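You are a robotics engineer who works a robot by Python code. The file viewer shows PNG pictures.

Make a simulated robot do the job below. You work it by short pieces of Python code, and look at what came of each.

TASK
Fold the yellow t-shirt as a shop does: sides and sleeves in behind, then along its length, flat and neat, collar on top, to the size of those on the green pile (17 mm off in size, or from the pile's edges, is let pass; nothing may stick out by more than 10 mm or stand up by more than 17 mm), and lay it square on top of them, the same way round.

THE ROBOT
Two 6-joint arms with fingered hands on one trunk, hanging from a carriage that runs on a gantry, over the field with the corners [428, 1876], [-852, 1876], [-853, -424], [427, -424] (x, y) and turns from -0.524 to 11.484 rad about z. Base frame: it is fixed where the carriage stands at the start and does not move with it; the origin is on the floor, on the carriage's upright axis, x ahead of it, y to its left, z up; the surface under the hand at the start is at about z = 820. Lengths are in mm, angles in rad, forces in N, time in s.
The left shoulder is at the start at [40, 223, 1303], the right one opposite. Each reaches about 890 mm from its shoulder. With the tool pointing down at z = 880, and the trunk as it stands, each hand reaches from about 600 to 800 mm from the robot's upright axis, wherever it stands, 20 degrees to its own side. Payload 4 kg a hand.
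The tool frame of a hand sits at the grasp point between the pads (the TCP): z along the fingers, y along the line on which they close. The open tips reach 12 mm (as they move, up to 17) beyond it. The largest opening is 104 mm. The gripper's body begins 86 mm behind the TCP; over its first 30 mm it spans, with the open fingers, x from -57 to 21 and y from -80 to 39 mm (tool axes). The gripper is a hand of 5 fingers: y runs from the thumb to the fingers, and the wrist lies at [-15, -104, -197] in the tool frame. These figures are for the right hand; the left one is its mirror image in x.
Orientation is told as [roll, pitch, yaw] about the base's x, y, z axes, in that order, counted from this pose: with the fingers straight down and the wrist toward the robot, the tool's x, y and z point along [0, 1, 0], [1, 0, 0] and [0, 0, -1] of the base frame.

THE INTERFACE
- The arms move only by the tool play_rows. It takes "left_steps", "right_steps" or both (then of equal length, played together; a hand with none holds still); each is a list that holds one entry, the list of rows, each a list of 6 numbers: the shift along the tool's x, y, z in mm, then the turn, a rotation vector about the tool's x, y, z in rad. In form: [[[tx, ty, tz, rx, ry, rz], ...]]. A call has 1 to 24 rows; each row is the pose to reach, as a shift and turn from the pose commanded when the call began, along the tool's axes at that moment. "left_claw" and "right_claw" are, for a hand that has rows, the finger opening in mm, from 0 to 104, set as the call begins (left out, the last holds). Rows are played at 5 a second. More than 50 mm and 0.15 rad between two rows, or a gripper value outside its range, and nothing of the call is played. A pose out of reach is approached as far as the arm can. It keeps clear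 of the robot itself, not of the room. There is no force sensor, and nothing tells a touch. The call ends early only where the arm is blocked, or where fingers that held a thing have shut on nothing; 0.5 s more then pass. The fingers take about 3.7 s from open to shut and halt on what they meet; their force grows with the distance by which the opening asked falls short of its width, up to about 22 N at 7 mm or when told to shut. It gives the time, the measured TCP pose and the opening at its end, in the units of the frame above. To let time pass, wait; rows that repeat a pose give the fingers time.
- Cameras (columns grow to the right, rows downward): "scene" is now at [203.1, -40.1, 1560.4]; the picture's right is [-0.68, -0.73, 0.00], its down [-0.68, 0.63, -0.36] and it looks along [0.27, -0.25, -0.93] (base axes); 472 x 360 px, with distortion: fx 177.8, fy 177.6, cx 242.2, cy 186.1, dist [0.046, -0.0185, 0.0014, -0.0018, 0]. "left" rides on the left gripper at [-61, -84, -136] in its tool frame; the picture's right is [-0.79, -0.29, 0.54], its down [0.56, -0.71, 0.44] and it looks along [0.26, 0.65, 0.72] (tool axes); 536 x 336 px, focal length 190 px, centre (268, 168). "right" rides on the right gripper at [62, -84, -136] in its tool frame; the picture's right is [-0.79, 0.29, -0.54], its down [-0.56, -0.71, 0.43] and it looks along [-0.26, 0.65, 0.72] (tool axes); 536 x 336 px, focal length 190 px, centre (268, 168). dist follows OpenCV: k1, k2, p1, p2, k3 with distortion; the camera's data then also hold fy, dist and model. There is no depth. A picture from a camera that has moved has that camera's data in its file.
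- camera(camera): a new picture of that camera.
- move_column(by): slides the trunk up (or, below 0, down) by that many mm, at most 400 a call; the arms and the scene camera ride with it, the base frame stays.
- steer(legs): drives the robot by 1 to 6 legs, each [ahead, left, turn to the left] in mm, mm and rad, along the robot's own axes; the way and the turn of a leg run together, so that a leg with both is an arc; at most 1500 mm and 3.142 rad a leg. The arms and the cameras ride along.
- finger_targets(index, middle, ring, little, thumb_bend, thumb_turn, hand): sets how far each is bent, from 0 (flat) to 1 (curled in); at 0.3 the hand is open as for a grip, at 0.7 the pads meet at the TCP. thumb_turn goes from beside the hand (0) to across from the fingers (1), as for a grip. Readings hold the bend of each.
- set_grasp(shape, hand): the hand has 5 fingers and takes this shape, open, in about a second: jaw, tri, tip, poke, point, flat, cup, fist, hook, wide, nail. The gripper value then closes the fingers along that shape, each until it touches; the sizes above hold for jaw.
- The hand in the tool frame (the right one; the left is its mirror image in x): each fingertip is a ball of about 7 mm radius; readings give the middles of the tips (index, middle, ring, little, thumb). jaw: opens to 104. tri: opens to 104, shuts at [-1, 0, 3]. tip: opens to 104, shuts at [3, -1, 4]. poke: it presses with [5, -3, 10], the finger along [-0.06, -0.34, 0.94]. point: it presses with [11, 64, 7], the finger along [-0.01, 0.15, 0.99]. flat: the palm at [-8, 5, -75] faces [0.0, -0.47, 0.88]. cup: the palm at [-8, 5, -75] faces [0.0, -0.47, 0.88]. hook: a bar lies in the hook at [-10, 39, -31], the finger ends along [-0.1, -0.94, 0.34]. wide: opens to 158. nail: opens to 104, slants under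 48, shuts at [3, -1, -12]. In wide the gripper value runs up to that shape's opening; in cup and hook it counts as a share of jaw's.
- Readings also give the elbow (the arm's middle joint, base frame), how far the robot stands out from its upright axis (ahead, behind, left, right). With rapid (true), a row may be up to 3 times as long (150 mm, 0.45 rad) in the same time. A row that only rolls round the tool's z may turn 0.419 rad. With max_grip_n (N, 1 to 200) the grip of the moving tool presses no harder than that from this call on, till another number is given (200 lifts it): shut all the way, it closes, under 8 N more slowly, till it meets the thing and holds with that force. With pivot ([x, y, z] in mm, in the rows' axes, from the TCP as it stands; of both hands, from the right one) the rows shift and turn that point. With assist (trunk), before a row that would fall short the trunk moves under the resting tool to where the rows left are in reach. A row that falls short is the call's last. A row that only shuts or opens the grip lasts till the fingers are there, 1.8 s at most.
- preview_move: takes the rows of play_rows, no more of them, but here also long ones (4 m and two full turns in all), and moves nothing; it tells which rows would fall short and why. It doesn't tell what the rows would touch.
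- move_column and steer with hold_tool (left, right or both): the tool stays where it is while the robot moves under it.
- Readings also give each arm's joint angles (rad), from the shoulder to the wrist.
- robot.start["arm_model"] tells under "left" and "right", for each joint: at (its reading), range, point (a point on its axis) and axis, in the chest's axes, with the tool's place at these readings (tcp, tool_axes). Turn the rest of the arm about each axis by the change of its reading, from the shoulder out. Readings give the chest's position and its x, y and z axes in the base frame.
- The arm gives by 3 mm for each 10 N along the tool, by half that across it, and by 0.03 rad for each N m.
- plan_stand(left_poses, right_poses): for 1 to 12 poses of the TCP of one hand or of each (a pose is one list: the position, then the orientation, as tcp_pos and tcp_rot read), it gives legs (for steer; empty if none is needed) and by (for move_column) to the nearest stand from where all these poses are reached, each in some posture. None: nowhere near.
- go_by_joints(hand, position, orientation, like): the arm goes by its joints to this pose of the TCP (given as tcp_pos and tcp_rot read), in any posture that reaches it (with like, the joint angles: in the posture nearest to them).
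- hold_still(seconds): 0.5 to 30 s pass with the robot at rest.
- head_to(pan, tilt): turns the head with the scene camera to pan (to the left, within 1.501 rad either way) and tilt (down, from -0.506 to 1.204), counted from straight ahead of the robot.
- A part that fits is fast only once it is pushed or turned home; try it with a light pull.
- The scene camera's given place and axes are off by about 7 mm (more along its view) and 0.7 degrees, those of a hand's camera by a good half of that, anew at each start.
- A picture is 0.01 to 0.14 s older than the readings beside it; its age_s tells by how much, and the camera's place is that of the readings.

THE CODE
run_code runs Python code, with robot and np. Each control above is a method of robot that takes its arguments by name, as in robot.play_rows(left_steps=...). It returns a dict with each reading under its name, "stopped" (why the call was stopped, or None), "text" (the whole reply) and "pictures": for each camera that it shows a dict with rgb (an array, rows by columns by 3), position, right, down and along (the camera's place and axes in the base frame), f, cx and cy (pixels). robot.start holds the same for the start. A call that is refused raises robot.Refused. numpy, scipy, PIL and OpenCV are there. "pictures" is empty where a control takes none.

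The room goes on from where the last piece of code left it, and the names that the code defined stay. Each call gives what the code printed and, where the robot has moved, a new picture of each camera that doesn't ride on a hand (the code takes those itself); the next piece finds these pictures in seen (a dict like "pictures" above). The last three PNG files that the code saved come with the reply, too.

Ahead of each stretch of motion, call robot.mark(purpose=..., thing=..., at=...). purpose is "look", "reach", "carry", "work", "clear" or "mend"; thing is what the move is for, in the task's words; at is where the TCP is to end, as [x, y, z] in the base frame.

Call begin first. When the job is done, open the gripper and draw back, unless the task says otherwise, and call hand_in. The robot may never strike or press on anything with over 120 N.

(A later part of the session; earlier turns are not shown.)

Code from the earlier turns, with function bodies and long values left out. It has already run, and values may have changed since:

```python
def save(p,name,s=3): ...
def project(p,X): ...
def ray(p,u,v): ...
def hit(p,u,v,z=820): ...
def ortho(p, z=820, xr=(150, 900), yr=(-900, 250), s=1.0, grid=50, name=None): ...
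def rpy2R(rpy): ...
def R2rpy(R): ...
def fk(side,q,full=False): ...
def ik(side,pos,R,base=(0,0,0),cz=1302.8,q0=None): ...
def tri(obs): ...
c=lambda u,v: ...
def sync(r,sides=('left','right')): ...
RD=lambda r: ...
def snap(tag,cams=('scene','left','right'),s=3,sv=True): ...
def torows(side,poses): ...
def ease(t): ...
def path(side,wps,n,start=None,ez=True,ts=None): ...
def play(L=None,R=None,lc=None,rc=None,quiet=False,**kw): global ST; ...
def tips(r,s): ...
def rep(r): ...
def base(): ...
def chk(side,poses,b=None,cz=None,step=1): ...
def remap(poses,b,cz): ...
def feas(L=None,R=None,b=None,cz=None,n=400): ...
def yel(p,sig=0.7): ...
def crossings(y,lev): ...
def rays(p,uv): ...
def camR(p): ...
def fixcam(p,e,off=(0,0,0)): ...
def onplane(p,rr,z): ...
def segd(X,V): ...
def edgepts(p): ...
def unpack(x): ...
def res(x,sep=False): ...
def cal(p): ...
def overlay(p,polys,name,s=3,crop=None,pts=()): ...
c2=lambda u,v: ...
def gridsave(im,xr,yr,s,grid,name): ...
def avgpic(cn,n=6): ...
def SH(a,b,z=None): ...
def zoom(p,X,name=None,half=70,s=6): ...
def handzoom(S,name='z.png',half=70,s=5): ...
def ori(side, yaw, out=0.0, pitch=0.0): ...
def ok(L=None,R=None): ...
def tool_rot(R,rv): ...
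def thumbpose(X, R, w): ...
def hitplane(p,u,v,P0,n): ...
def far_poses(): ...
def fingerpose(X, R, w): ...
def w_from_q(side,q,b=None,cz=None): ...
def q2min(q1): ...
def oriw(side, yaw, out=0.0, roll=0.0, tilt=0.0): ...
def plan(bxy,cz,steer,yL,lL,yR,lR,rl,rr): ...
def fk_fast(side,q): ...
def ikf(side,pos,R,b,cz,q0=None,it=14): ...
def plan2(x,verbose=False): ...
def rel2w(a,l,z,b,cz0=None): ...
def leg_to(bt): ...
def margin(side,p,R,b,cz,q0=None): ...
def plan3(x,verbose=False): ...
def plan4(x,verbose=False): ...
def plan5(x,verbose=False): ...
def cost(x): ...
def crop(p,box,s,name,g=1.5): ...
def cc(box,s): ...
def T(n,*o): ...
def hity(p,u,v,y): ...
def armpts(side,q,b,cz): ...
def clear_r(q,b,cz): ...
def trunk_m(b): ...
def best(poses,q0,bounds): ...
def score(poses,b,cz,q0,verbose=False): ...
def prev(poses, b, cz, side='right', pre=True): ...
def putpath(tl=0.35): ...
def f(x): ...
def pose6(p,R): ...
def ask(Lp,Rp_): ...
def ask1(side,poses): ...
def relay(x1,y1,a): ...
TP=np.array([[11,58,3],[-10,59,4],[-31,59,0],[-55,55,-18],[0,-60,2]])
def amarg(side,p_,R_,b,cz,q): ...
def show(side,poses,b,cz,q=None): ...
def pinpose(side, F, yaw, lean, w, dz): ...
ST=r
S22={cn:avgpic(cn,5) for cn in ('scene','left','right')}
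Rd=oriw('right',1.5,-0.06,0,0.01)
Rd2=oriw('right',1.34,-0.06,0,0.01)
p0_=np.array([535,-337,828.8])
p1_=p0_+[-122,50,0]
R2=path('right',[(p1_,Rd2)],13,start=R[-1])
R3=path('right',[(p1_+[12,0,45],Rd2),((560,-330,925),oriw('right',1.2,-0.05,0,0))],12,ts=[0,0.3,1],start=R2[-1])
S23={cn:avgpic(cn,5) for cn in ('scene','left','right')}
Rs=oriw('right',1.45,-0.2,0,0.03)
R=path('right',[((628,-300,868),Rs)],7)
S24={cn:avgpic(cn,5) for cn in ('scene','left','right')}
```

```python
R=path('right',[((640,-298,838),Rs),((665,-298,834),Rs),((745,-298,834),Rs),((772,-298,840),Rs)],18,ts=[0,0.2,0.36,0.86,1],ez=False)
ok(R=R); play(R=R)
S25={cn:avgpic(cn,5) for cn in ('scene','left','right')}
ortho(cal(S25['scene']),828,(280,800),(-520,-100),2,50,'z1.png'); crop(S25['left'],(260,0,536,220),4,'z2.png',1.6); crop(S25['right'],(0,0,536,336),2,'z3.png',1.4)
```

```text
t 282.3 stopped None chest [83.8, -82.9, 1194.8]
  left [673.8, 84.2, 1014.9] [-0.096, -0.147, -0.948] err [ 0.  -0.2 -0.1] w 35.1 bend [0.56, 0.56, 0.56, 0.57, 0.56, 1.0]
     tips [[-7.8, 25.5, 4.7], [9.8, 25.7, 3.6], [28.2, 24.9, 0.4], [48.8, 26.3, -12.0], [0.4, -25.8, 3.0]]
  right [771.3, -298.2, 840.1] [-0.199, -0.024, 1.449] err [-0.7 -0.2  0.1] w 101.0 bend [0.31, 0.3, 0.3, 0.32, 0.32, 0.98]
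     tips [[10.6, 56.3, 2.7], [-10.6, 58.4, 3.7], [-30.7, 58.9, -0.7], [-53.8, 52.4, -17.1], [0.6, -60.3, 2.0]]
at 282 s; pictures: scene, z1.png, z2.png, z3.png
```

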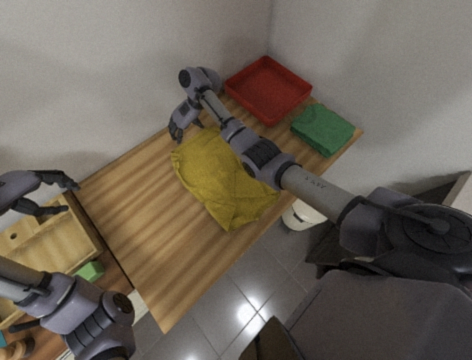

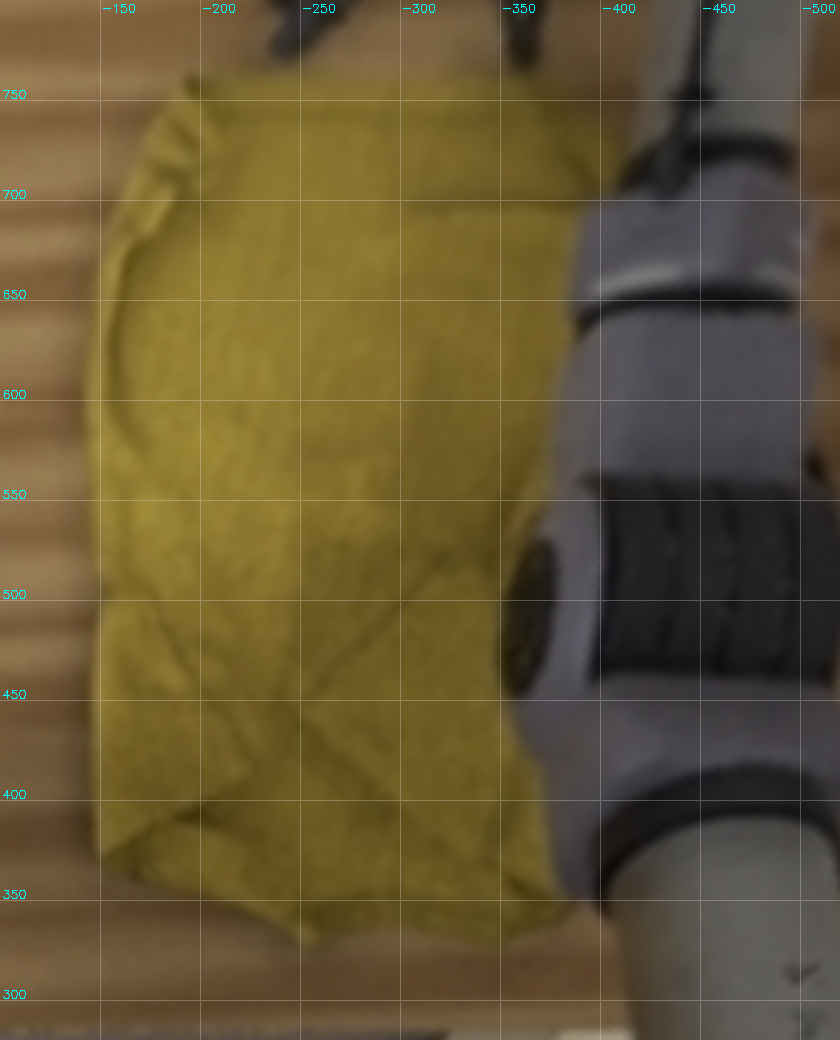

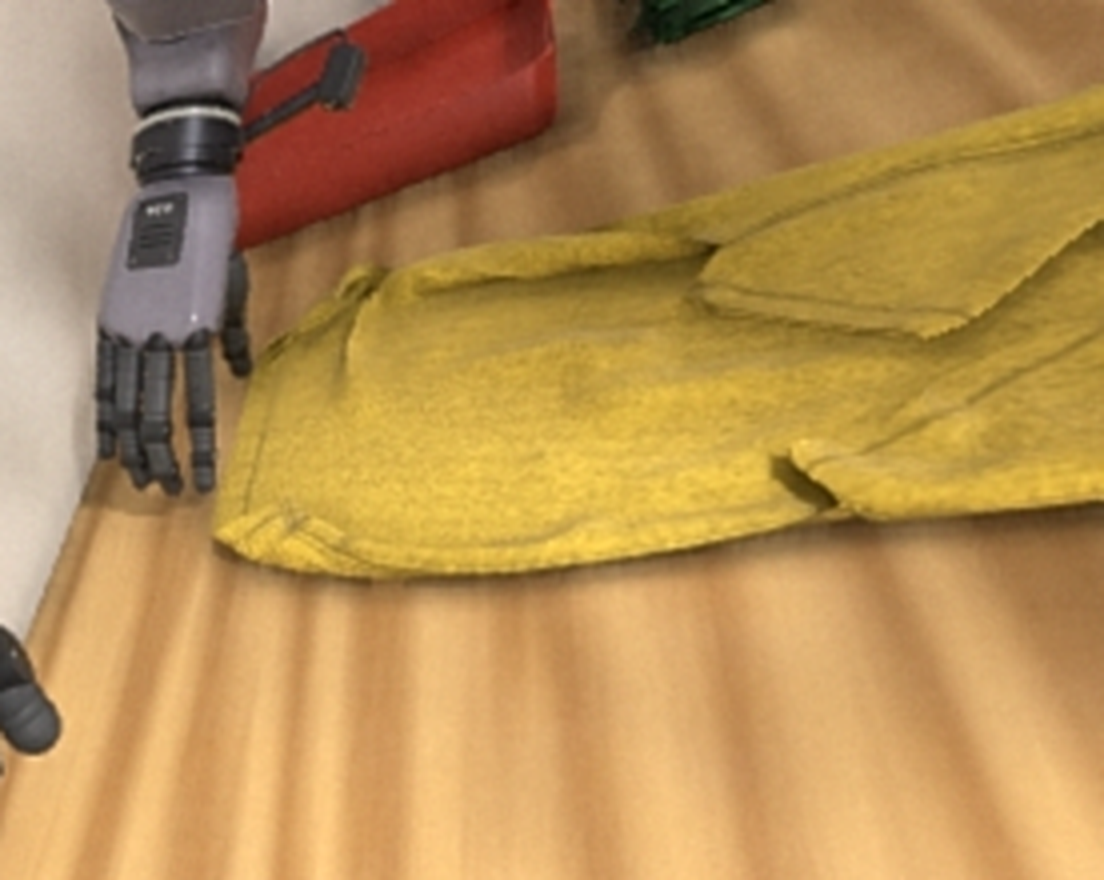

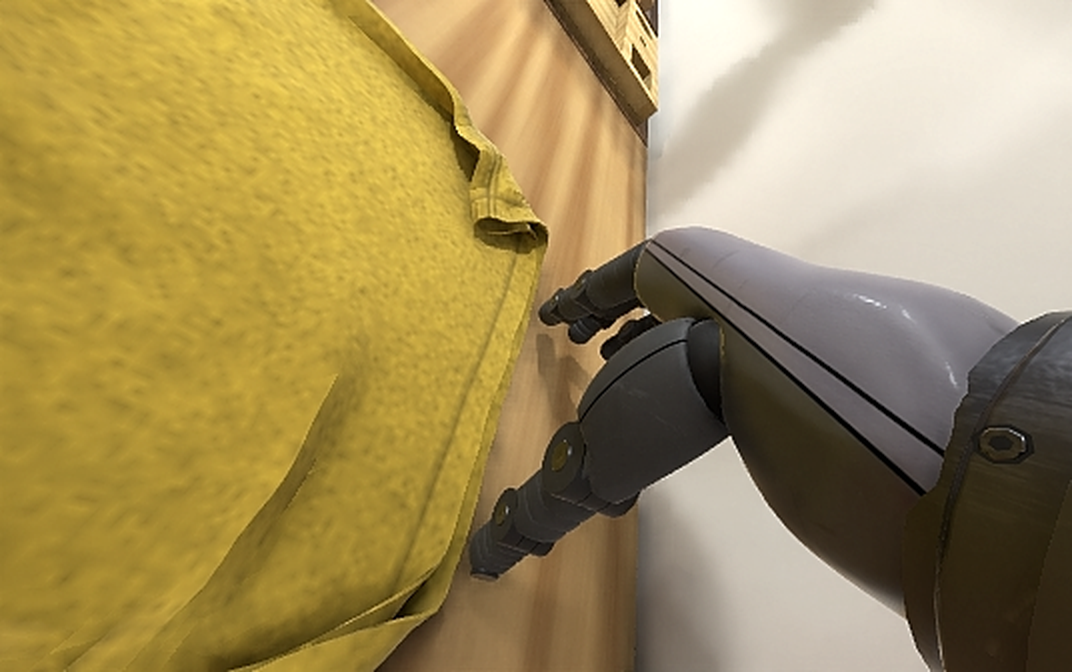

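```python
import inspect
print(TP)
S26={k:avgpic(k,4) for k in ['scene','left','right']}
ortho(cal(S26['scene']),824,(280,860),(-560,-60),2,50,'o_scene.png')
ortho(cal(S26['left']),824,(280,860),(-560,-60),2,50,'o_left.png')
save(S26['right'],'right.png',2)
```

```text
[[ 11  58   3]
 [-10  59   4]
 [-31  59   0]
 [-55  55 -18]
 [  0 -60   2]]
at 282 s; pictures: o_scene.png, o_left.png, right.png
```

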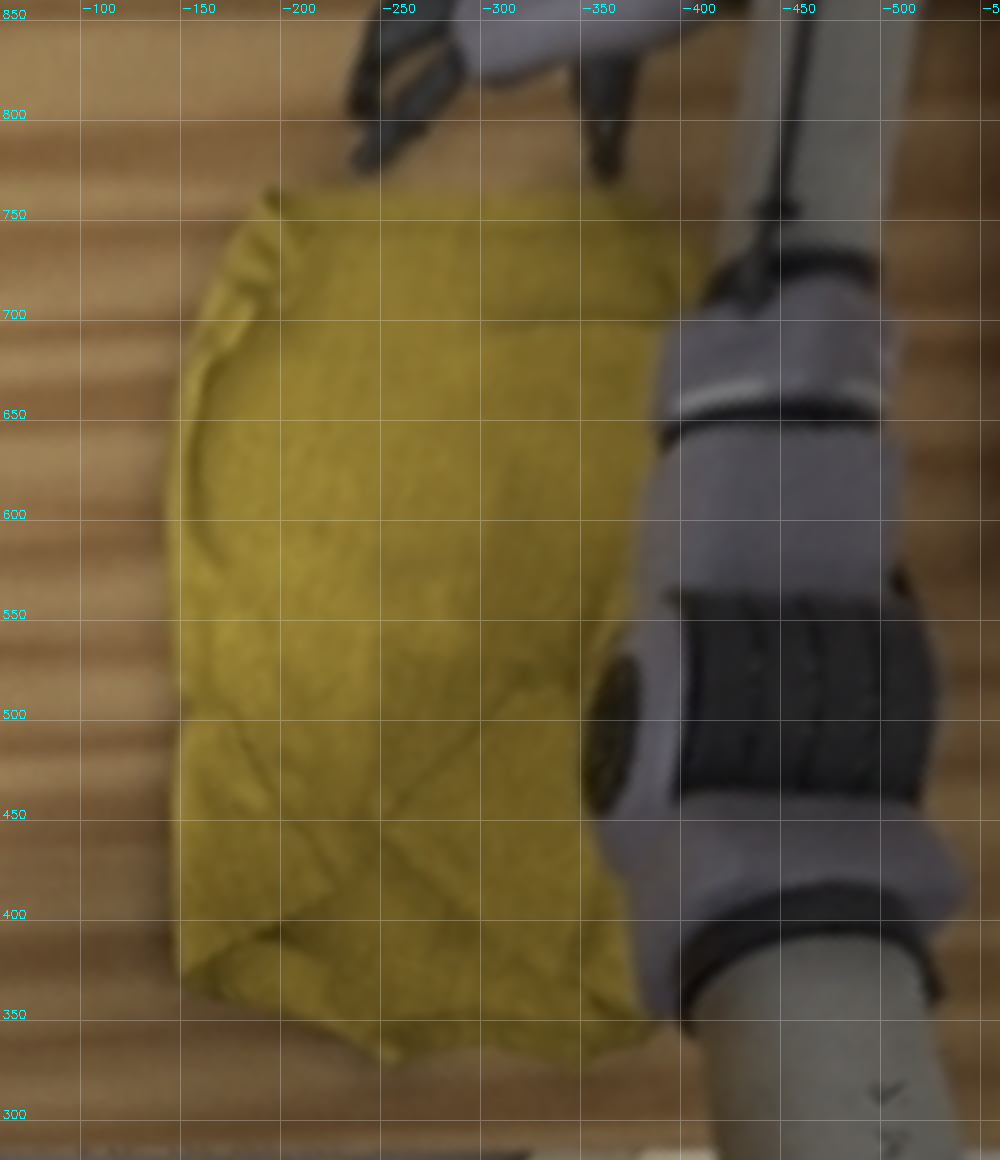

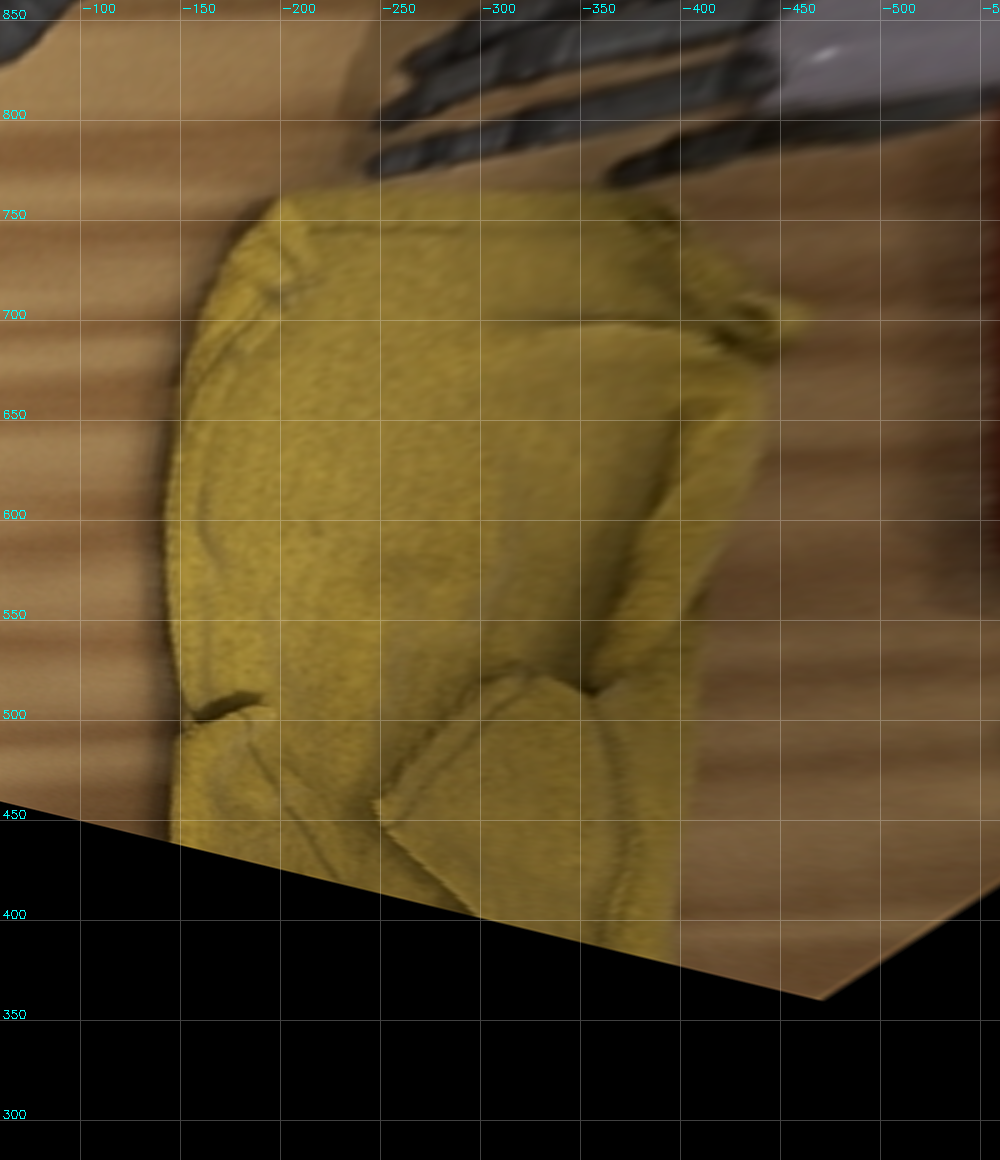

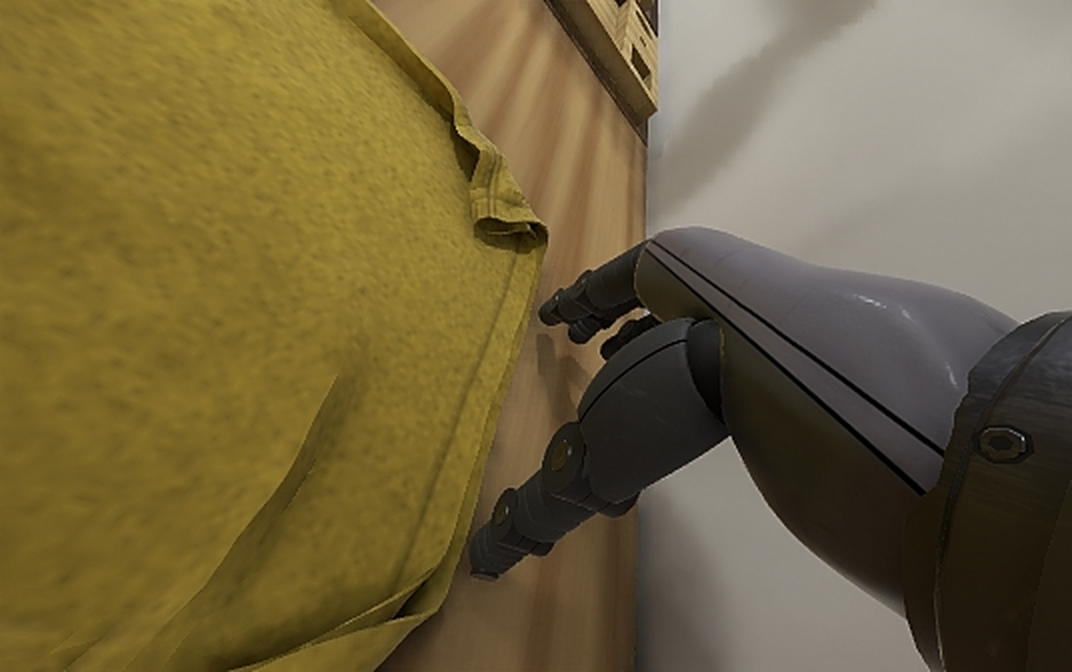

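```python
save(S26['left'],'left.png',2)
pl=cal(S26['left'])
print(project(pl,np.array([[720,-430,824],[760,-360,824],[520,-345,824],[760,-193,824]])))
print(pl['position'], cal(S26['right'])['position'], cal(S26['scene'])['position'])
save(S26['scene'],'scene.png',2)
crop(S26['right'],(60,180,300,336),5,'rc.png',1.6)
```

```text
[[341.00902558  74.78496956]
 [323.88846281  93.33536047]
 [434.81843914  65.29698541]
 [313.08221769 135.51039691]]
[ 582.30734037  136.13357347 1130.66542215] [ 670.93691188 -378.09043411  959.09528082] [ 278.90443962 -129.74902194 1445.31902159]
at 282 s; pictures: left.png, scene.png, rc.png
```

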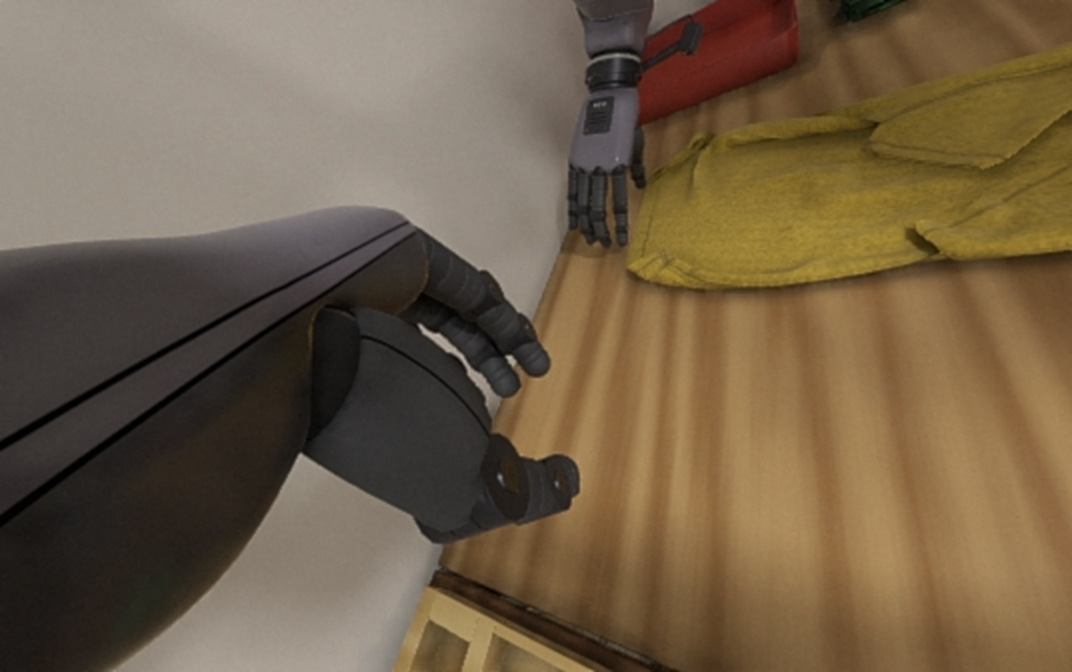

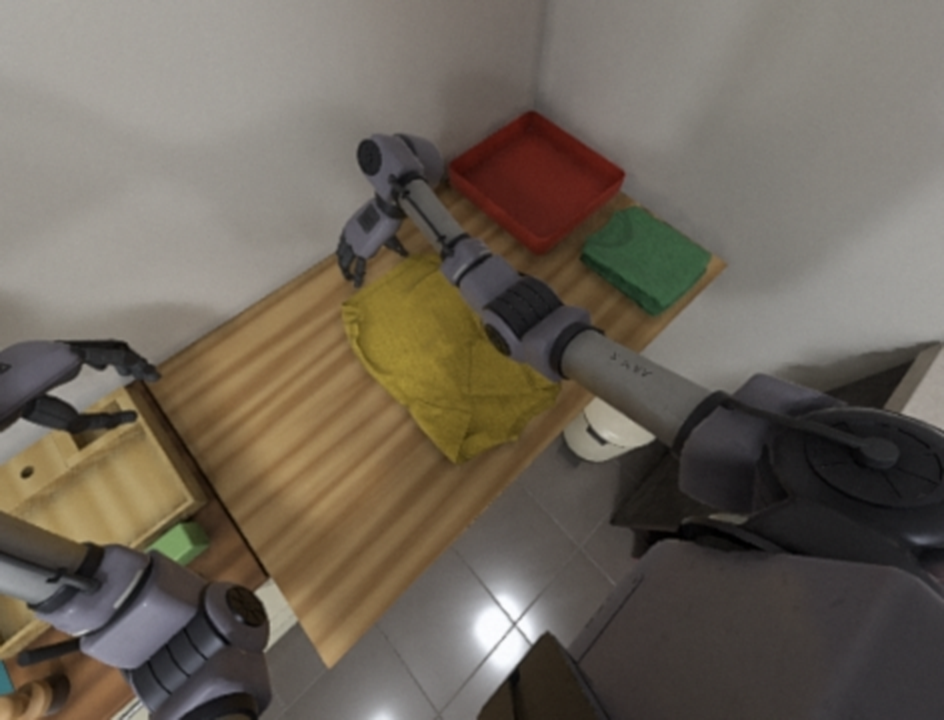

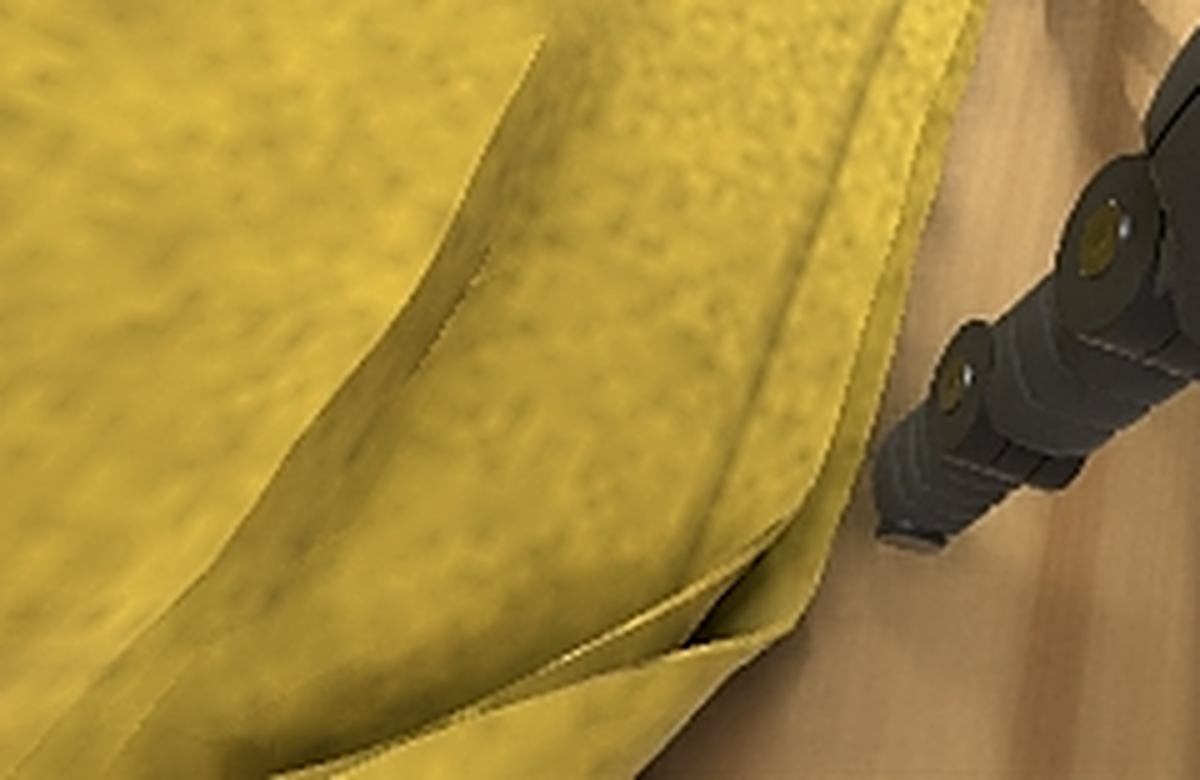

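```python
p=avgpic('left',10)
crop(p,(305,40,465,120),8,'lc.png',1.6)
crop(S26['right'],(170,0,300,150),7,'rc.png',1.6)
ortho(cal(S26['right']),826,(600,800),(-450,-120),4,25,'o_right.png')
```

```text
at 282 s; pictures: lc.png, rc.png, o_right.png
```

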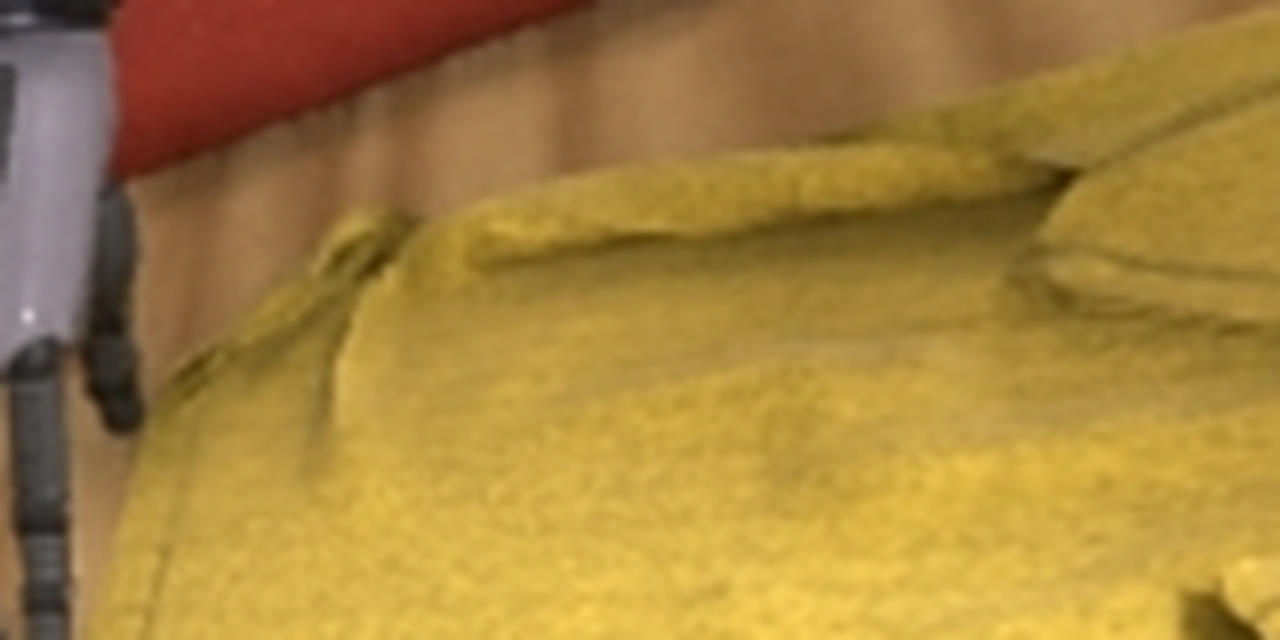

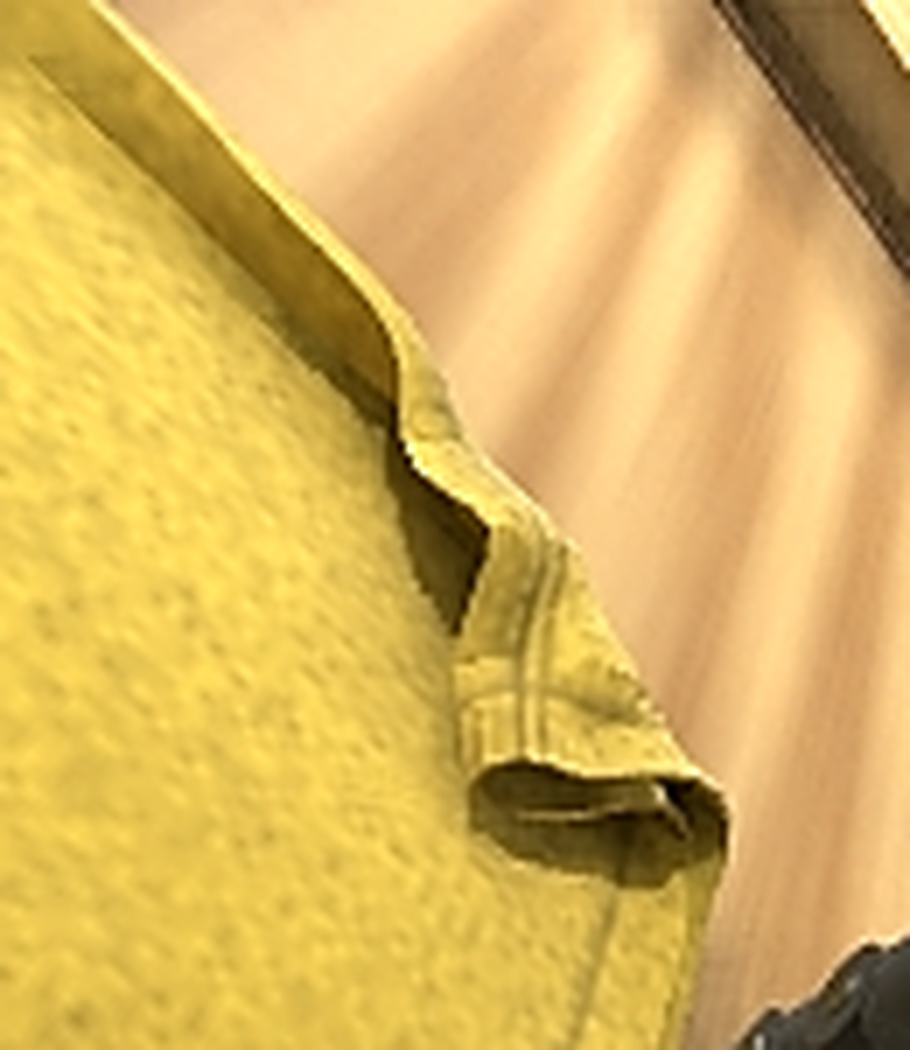

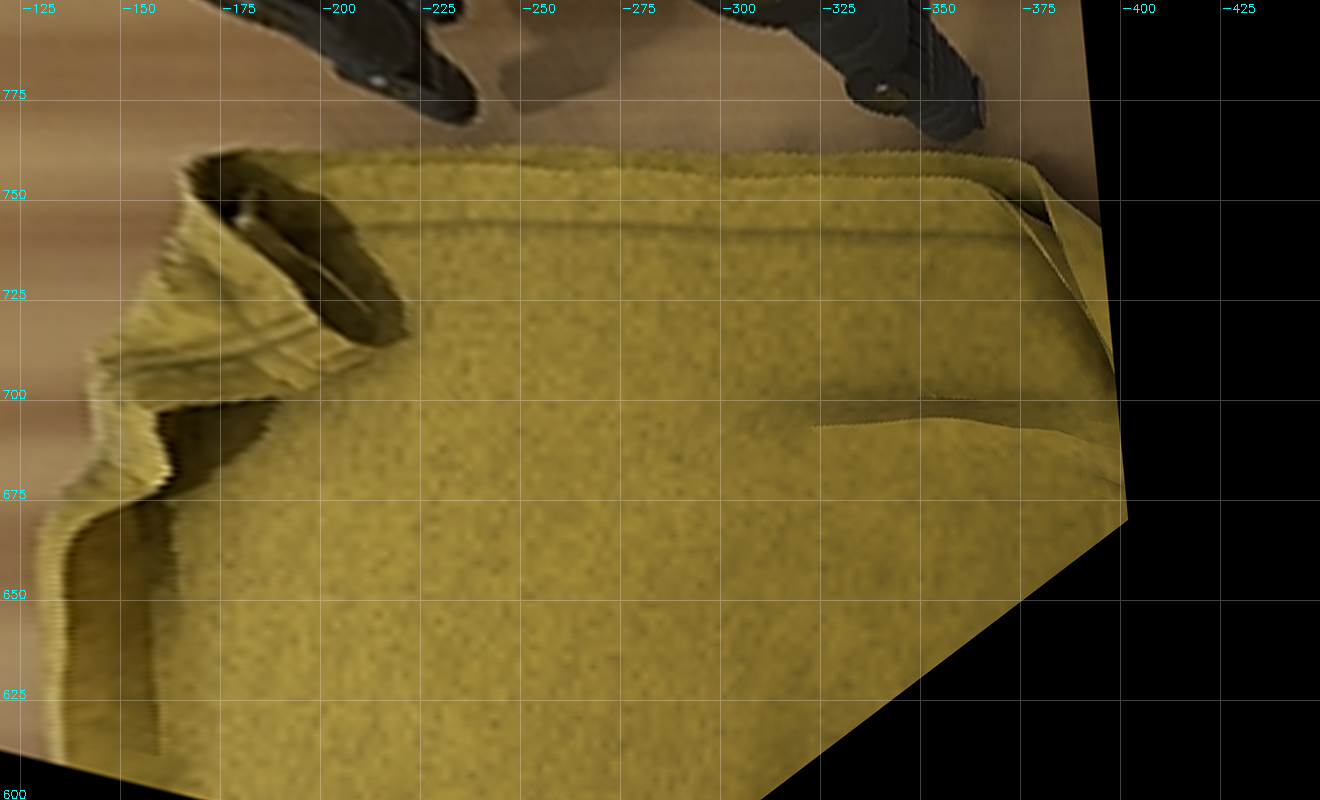

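```python
Rg=oriw('right',1.45,-0.15,0,0.0)
P=path('right',[((768,-315,872),oriw('right',1.45,-0.2,0,0.02)),((745,-385,895),Rg),((735,-420,892),Rg)],8)
show('right',[P[2],P[-1]],base(),ST['chest position'][2])
ok(None,P)
robot.mark(purpose='mend',thing='yellow t-shirt, right hem corner',at=[735,-420,892])
r=play(None,P,rc=44)
S27={k:avgpic(k,4) for k in ['scene','left','right']}
save(S27['right'],'right.png',2)
ortho(cal(S27['right']),826,(560,800),(-500,-250),4,25,'o_right.png')
crop(S27['left'],(305,40,465,120),8,'lc.png',1.6)
```

```text
r [ 765. -325.  879.] [ 0.98  0.13  0.    0.94  0.73 -1.68 -1.44] m 74 lim 1 elb [ 422. -351. 1030.] wr [ 730. -429. 1074.]
r [ 735. -420.  892.] [ 0.98  0.3   0.    0.95  0.85 -1.79 -1.48] m 62 lim 3 elb [ 412. -409. 1038.] wr [ 708. -522. 1089.]
t 284.2 stopped None chest [83.8, -83.1, 1194.8]
  left [673.8, 84.3, 1014.9] [-0.096, -0.147, -0.948] err [ 0.  -0.1 -0.1] w 35.1 bend [0.56, 0.56, 0.56, 0.57, 0.56, 1.0]
     tips [[-7.8, 25.5, 4.7], [9.8, 25.7, 3.6], [28.2, 24.9, 0.4], [48.8, 26.3, -12.0], [0.4, -25.8, 3.0]]
  right [734.5, -421.1, 892.2] [-0.152, 0.0, 1.447] err [-0.5 -1.1  0.2] w 42.5 bend [0.53, 0.53, 0.53, 0.53, 0.54, 1.0]
     tips [[8.1, 29.4, 3.6], [-9.3, 29.3, 5.3], [-27.9, 29.9, -0.9], [-49.1, 30.2, -11.8], [-0.2, -30.6, 2.7]]
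at 284 s; pictures: scene, right.png, o_right.png, lc.png
```

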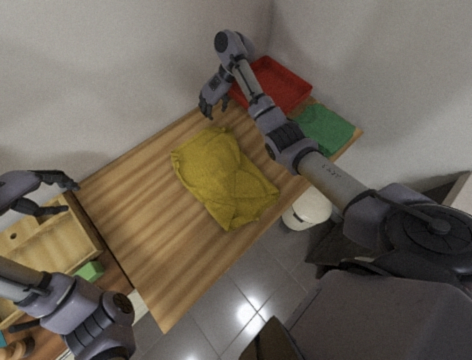

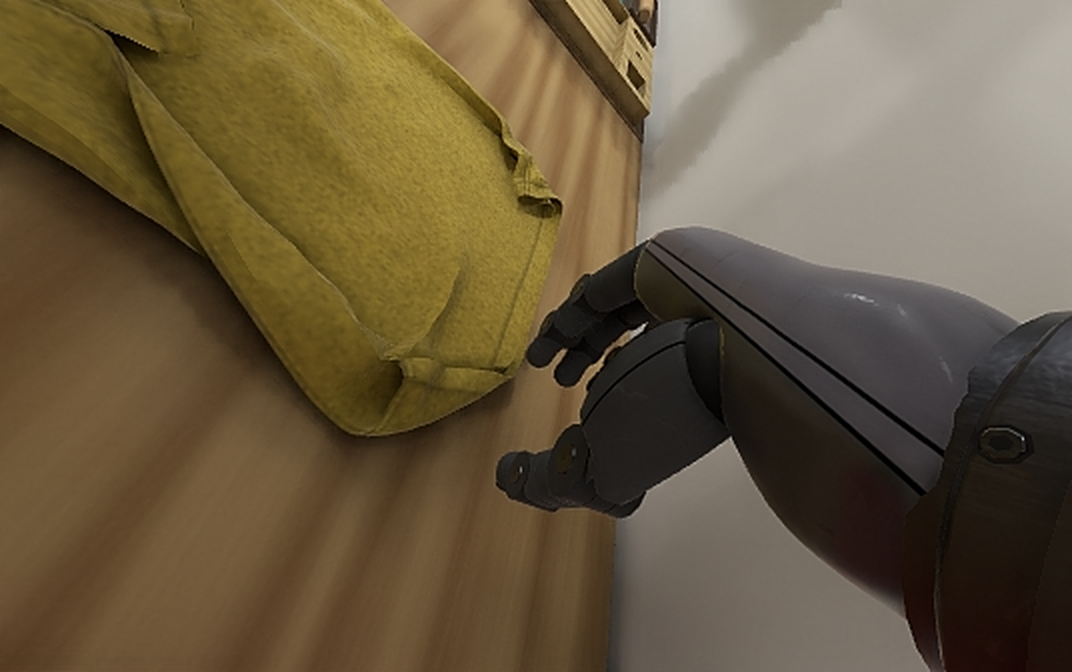

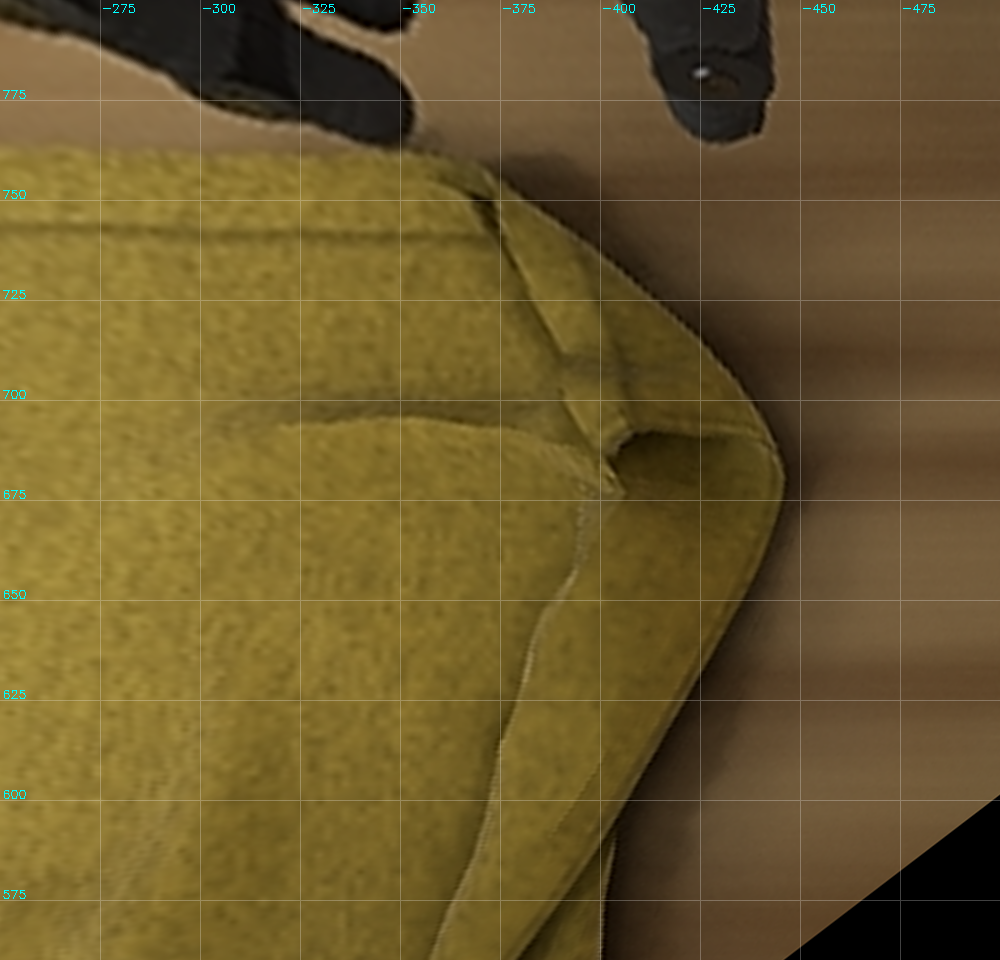

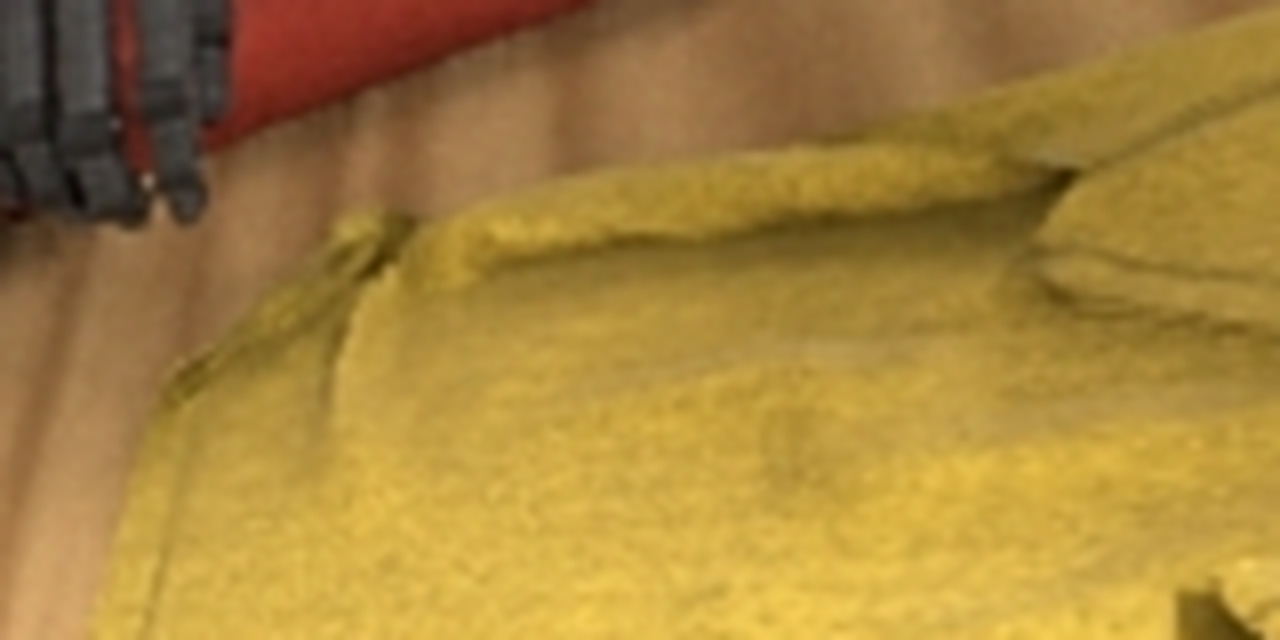

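```python
crop(S27['right'],(130,130,290,235),8,'rc.png',1.9)
crop(S27['right'],(0,0,200,200),5,'rc2.png',1.9)
ortho(cal(S27['scene']),824,(280,860),(-560,-60),2,50,'o_scene.png')
pr=cal(S27['right']); pl=cal(S27['left']); ps=cal(S27['scene'])
T('corner',(pr,200,181),(pl,305+365/8,40+215/8))
```

```text
corner [ 684.7 -412.   846.5] [[2.6, 1.0], [1.0, -0.1]]
at 284 s; pictures: rc.png, rc2.png, o_scene.png
```

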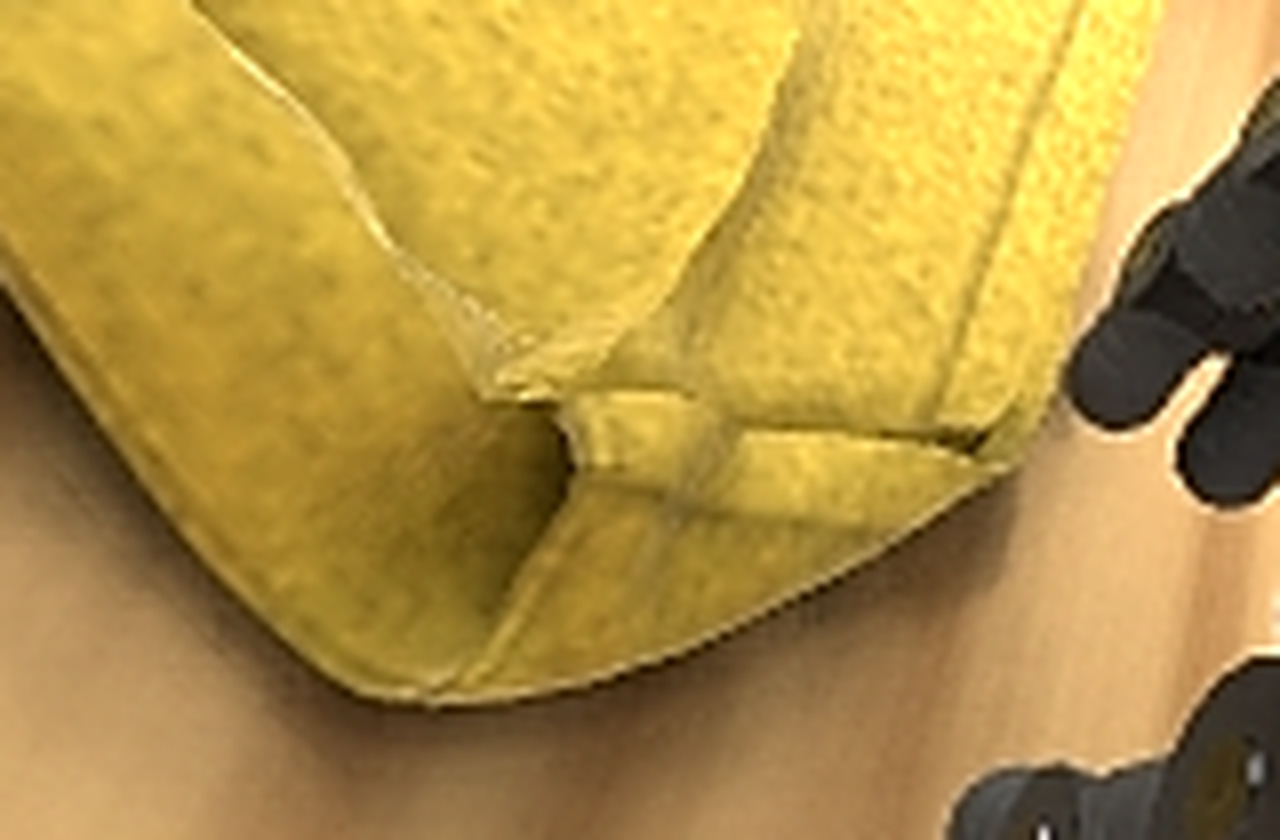

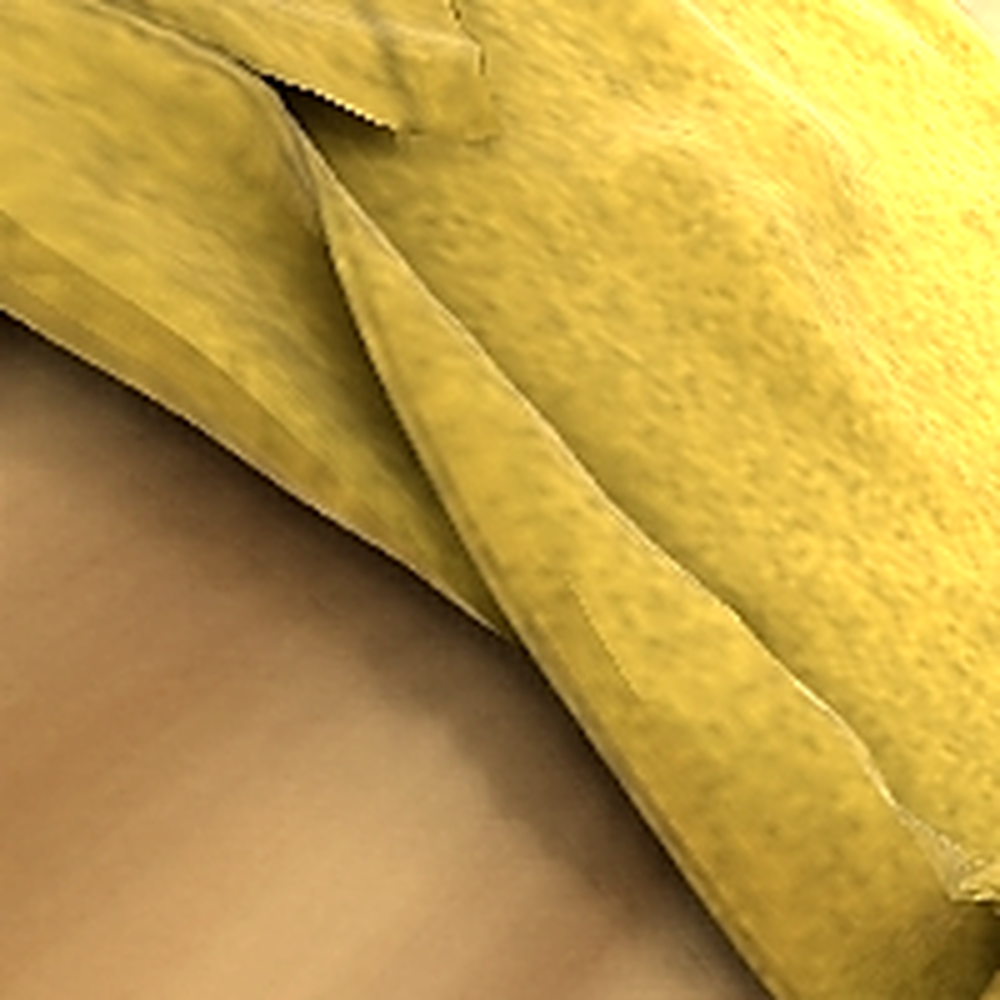

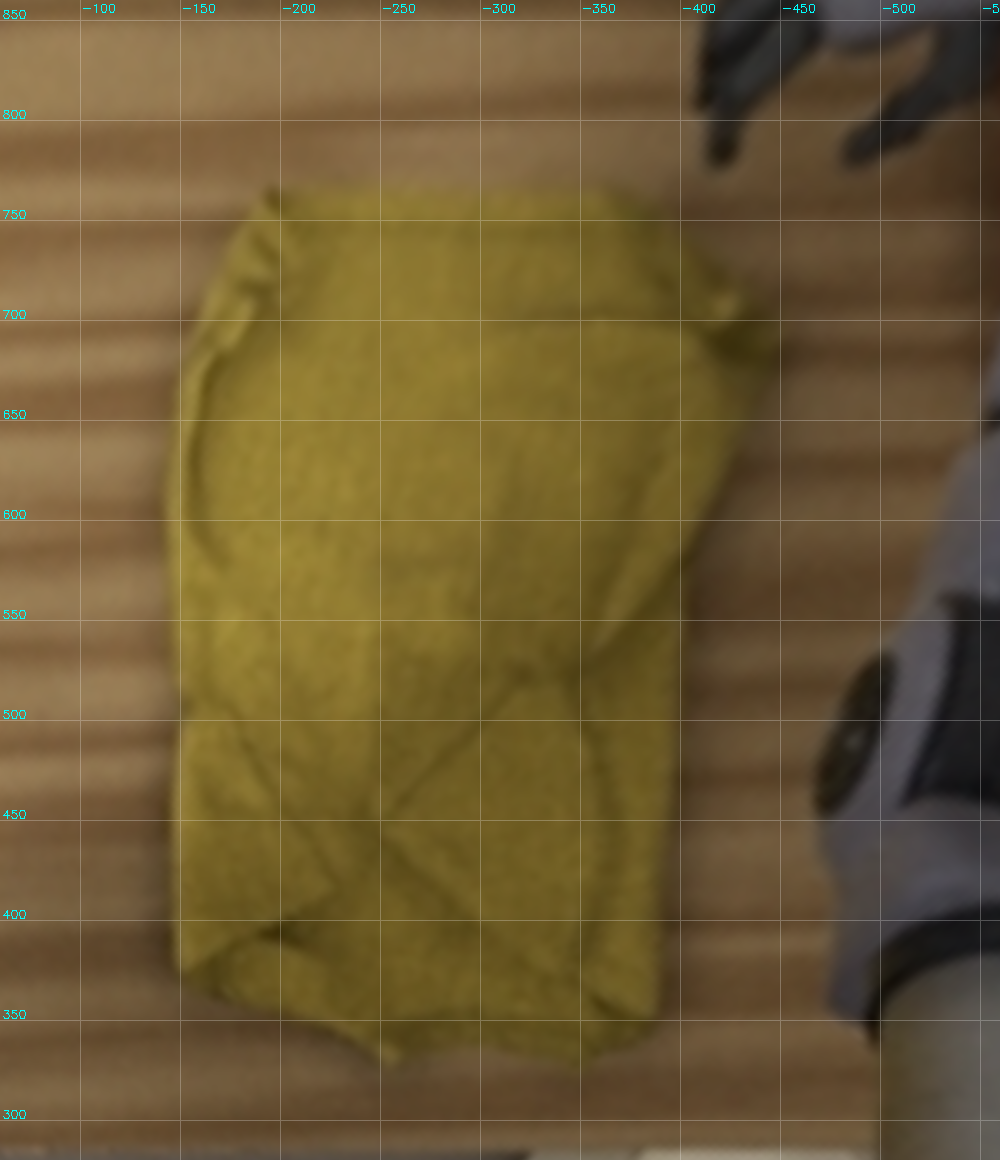

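```python
T('corner',(pr,200,181),(pl,305+365/8,40+215/8))
for (u,v) in [(570,400),(690,395),(745,430),(880,435),(1005,468),(440,700),(585,475)]:
    print((u,v),[np.round(hit(pr,130+u/8,130+v/8,z)[:2]).tolist() for z in (824,832,840,846)])
Rg=oriw('right',1.6,-0.1,0,0.0)
G=np.array([696,-415,837.5])
print(np.round(G+ (Rg@np.array([[8,33,3.6],[-9.3,33,5],[-28,33,-1],[-49,33,-12],[0,-34,2.7]]).T).T,1))
P=path('right',[((702,-415,872),Rg),(G,Rg)],7)
show('right',[P[2],P[-1]],base(),ST['chest position'][2])
ok(None,P)
```

```text
corner [ 684.7 -412.   846.5] [[2.6, 1.0], [1.0, -0.1]]
(570, 400) [[688.0, -399.0], [686.0, -403.0], [684.0, -408.0], [683.0, -411.0]]
(690, 395) [[703.0, -389.0], [701.0, -394.0], [698.0, -398.0], [696.0, -402.0]]
(745, 430) [[713.0, -389.0], [710.0, -394.0], [707.0, -399.0], [705.0, -402.0]]
(880, 435) [[735.0, -378.0], [731.0, -383.0], [727.0, -388.0], [724.0, -392.0]]
(1005, 468) [[759.0, -370.0], [754.0, -376.0], [749.0, -381.0], [745.0, -385.0]]
(440, 700) [[690.0, -443.0], [688.0, -445.0], [686.0, -447.0], [685.0, -449.0]]
(585, 475) [[695.0, -408.0], [692.0, -412.0], [690.0, -415.0], [688.0, -418.0]]
[[ 687.4 -382.2  833.1]
 [ 704.8 -381.7  833.5]
 [ 722.8 -381.2  841.3]
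 [ 742.6 -380.6  854.3]
 [ 697.3 -449.   834.8]]
r [ 708. -416.  880.] [ 0.93  0.31  0.    1.03  0.9  -1.89 -1.52] m 33 lim 3 elb [ 401. -412. 1022.] wr [ 699. -520. 1078.]
r [ 696. -415.  838.] [ 0.88  0.3   0.    0.98  0.88 -1.86 -1.61] m 43 lim 3 elb [ 394. -410. 1009.] wr [ 694. -519. 1035.]
at 284 s; pictures: scene
```

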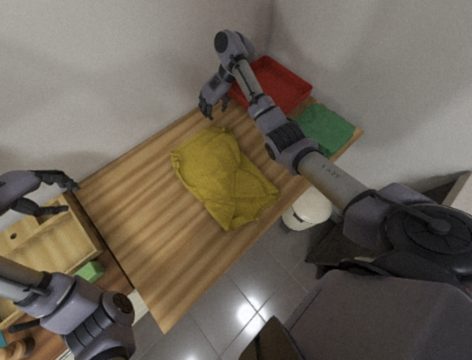

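```python
G=np.array([699,-418,836.5])
P=path('right',[((703,-418,872),Rg),(G,Rg)],7)
ok(None,P)
robot.mark(purpose='mend',thing='yellow t-shirt, right hem corner',at=G.tolist())
r=play(None,P,rc=52)
p=avgpic('right',4); crop(p,(170,130,360,280),6,'rc.png',1.8)
p=avgpic('left',4); crop(p,(305,30,465,120),8,'lc.png',1.6)
print(np.round(tips(ST,'right'),1))
```

```text
t 286.0 stopped None chest [83.7, -82.8, 1194.8]
  left [673.6, 84.5, 1014.9] [-0.096, -0.147, -0.948] err [-0.2  0.1 -0.1] w 35.1 bend [0.56, 0.56, 0.56, 0.57, 0.56, 1.0]
     tips [[-7.8, 25.5, 4.7], [9.8, 25.7, 3.6], [28.2, 24.9, 0.4], [48.8, 26.3, -12.0], [0.4, -25.8, 3.0]]
  right [698.5, -417.9, 835.9] [-0.1, 0.003, 1.6] err [-0.5  0.1 -0.6] w 49.9 bend [0.5, 0.5, 0.5, 0.5, 0.51, 1.0]
     tips [[7.5, 32.6, 4.4], [-10.3, 33.2, 3.5], [-28.9, 32.9, 0.3], [-50.1, 33.5, -12.2], [-0.5, -32.8, 3.0]]
[[ 690.5 -385.5  830.7]
 [ 708.1 -384.4  833.3]
 [ 726.3 -384.2  838.4]
 [ 746.1 -382.9  852.9]
 [ 700.3 -450.7  833.1]]
at 286 s; pictures: scene, rc.png, lc.png
```

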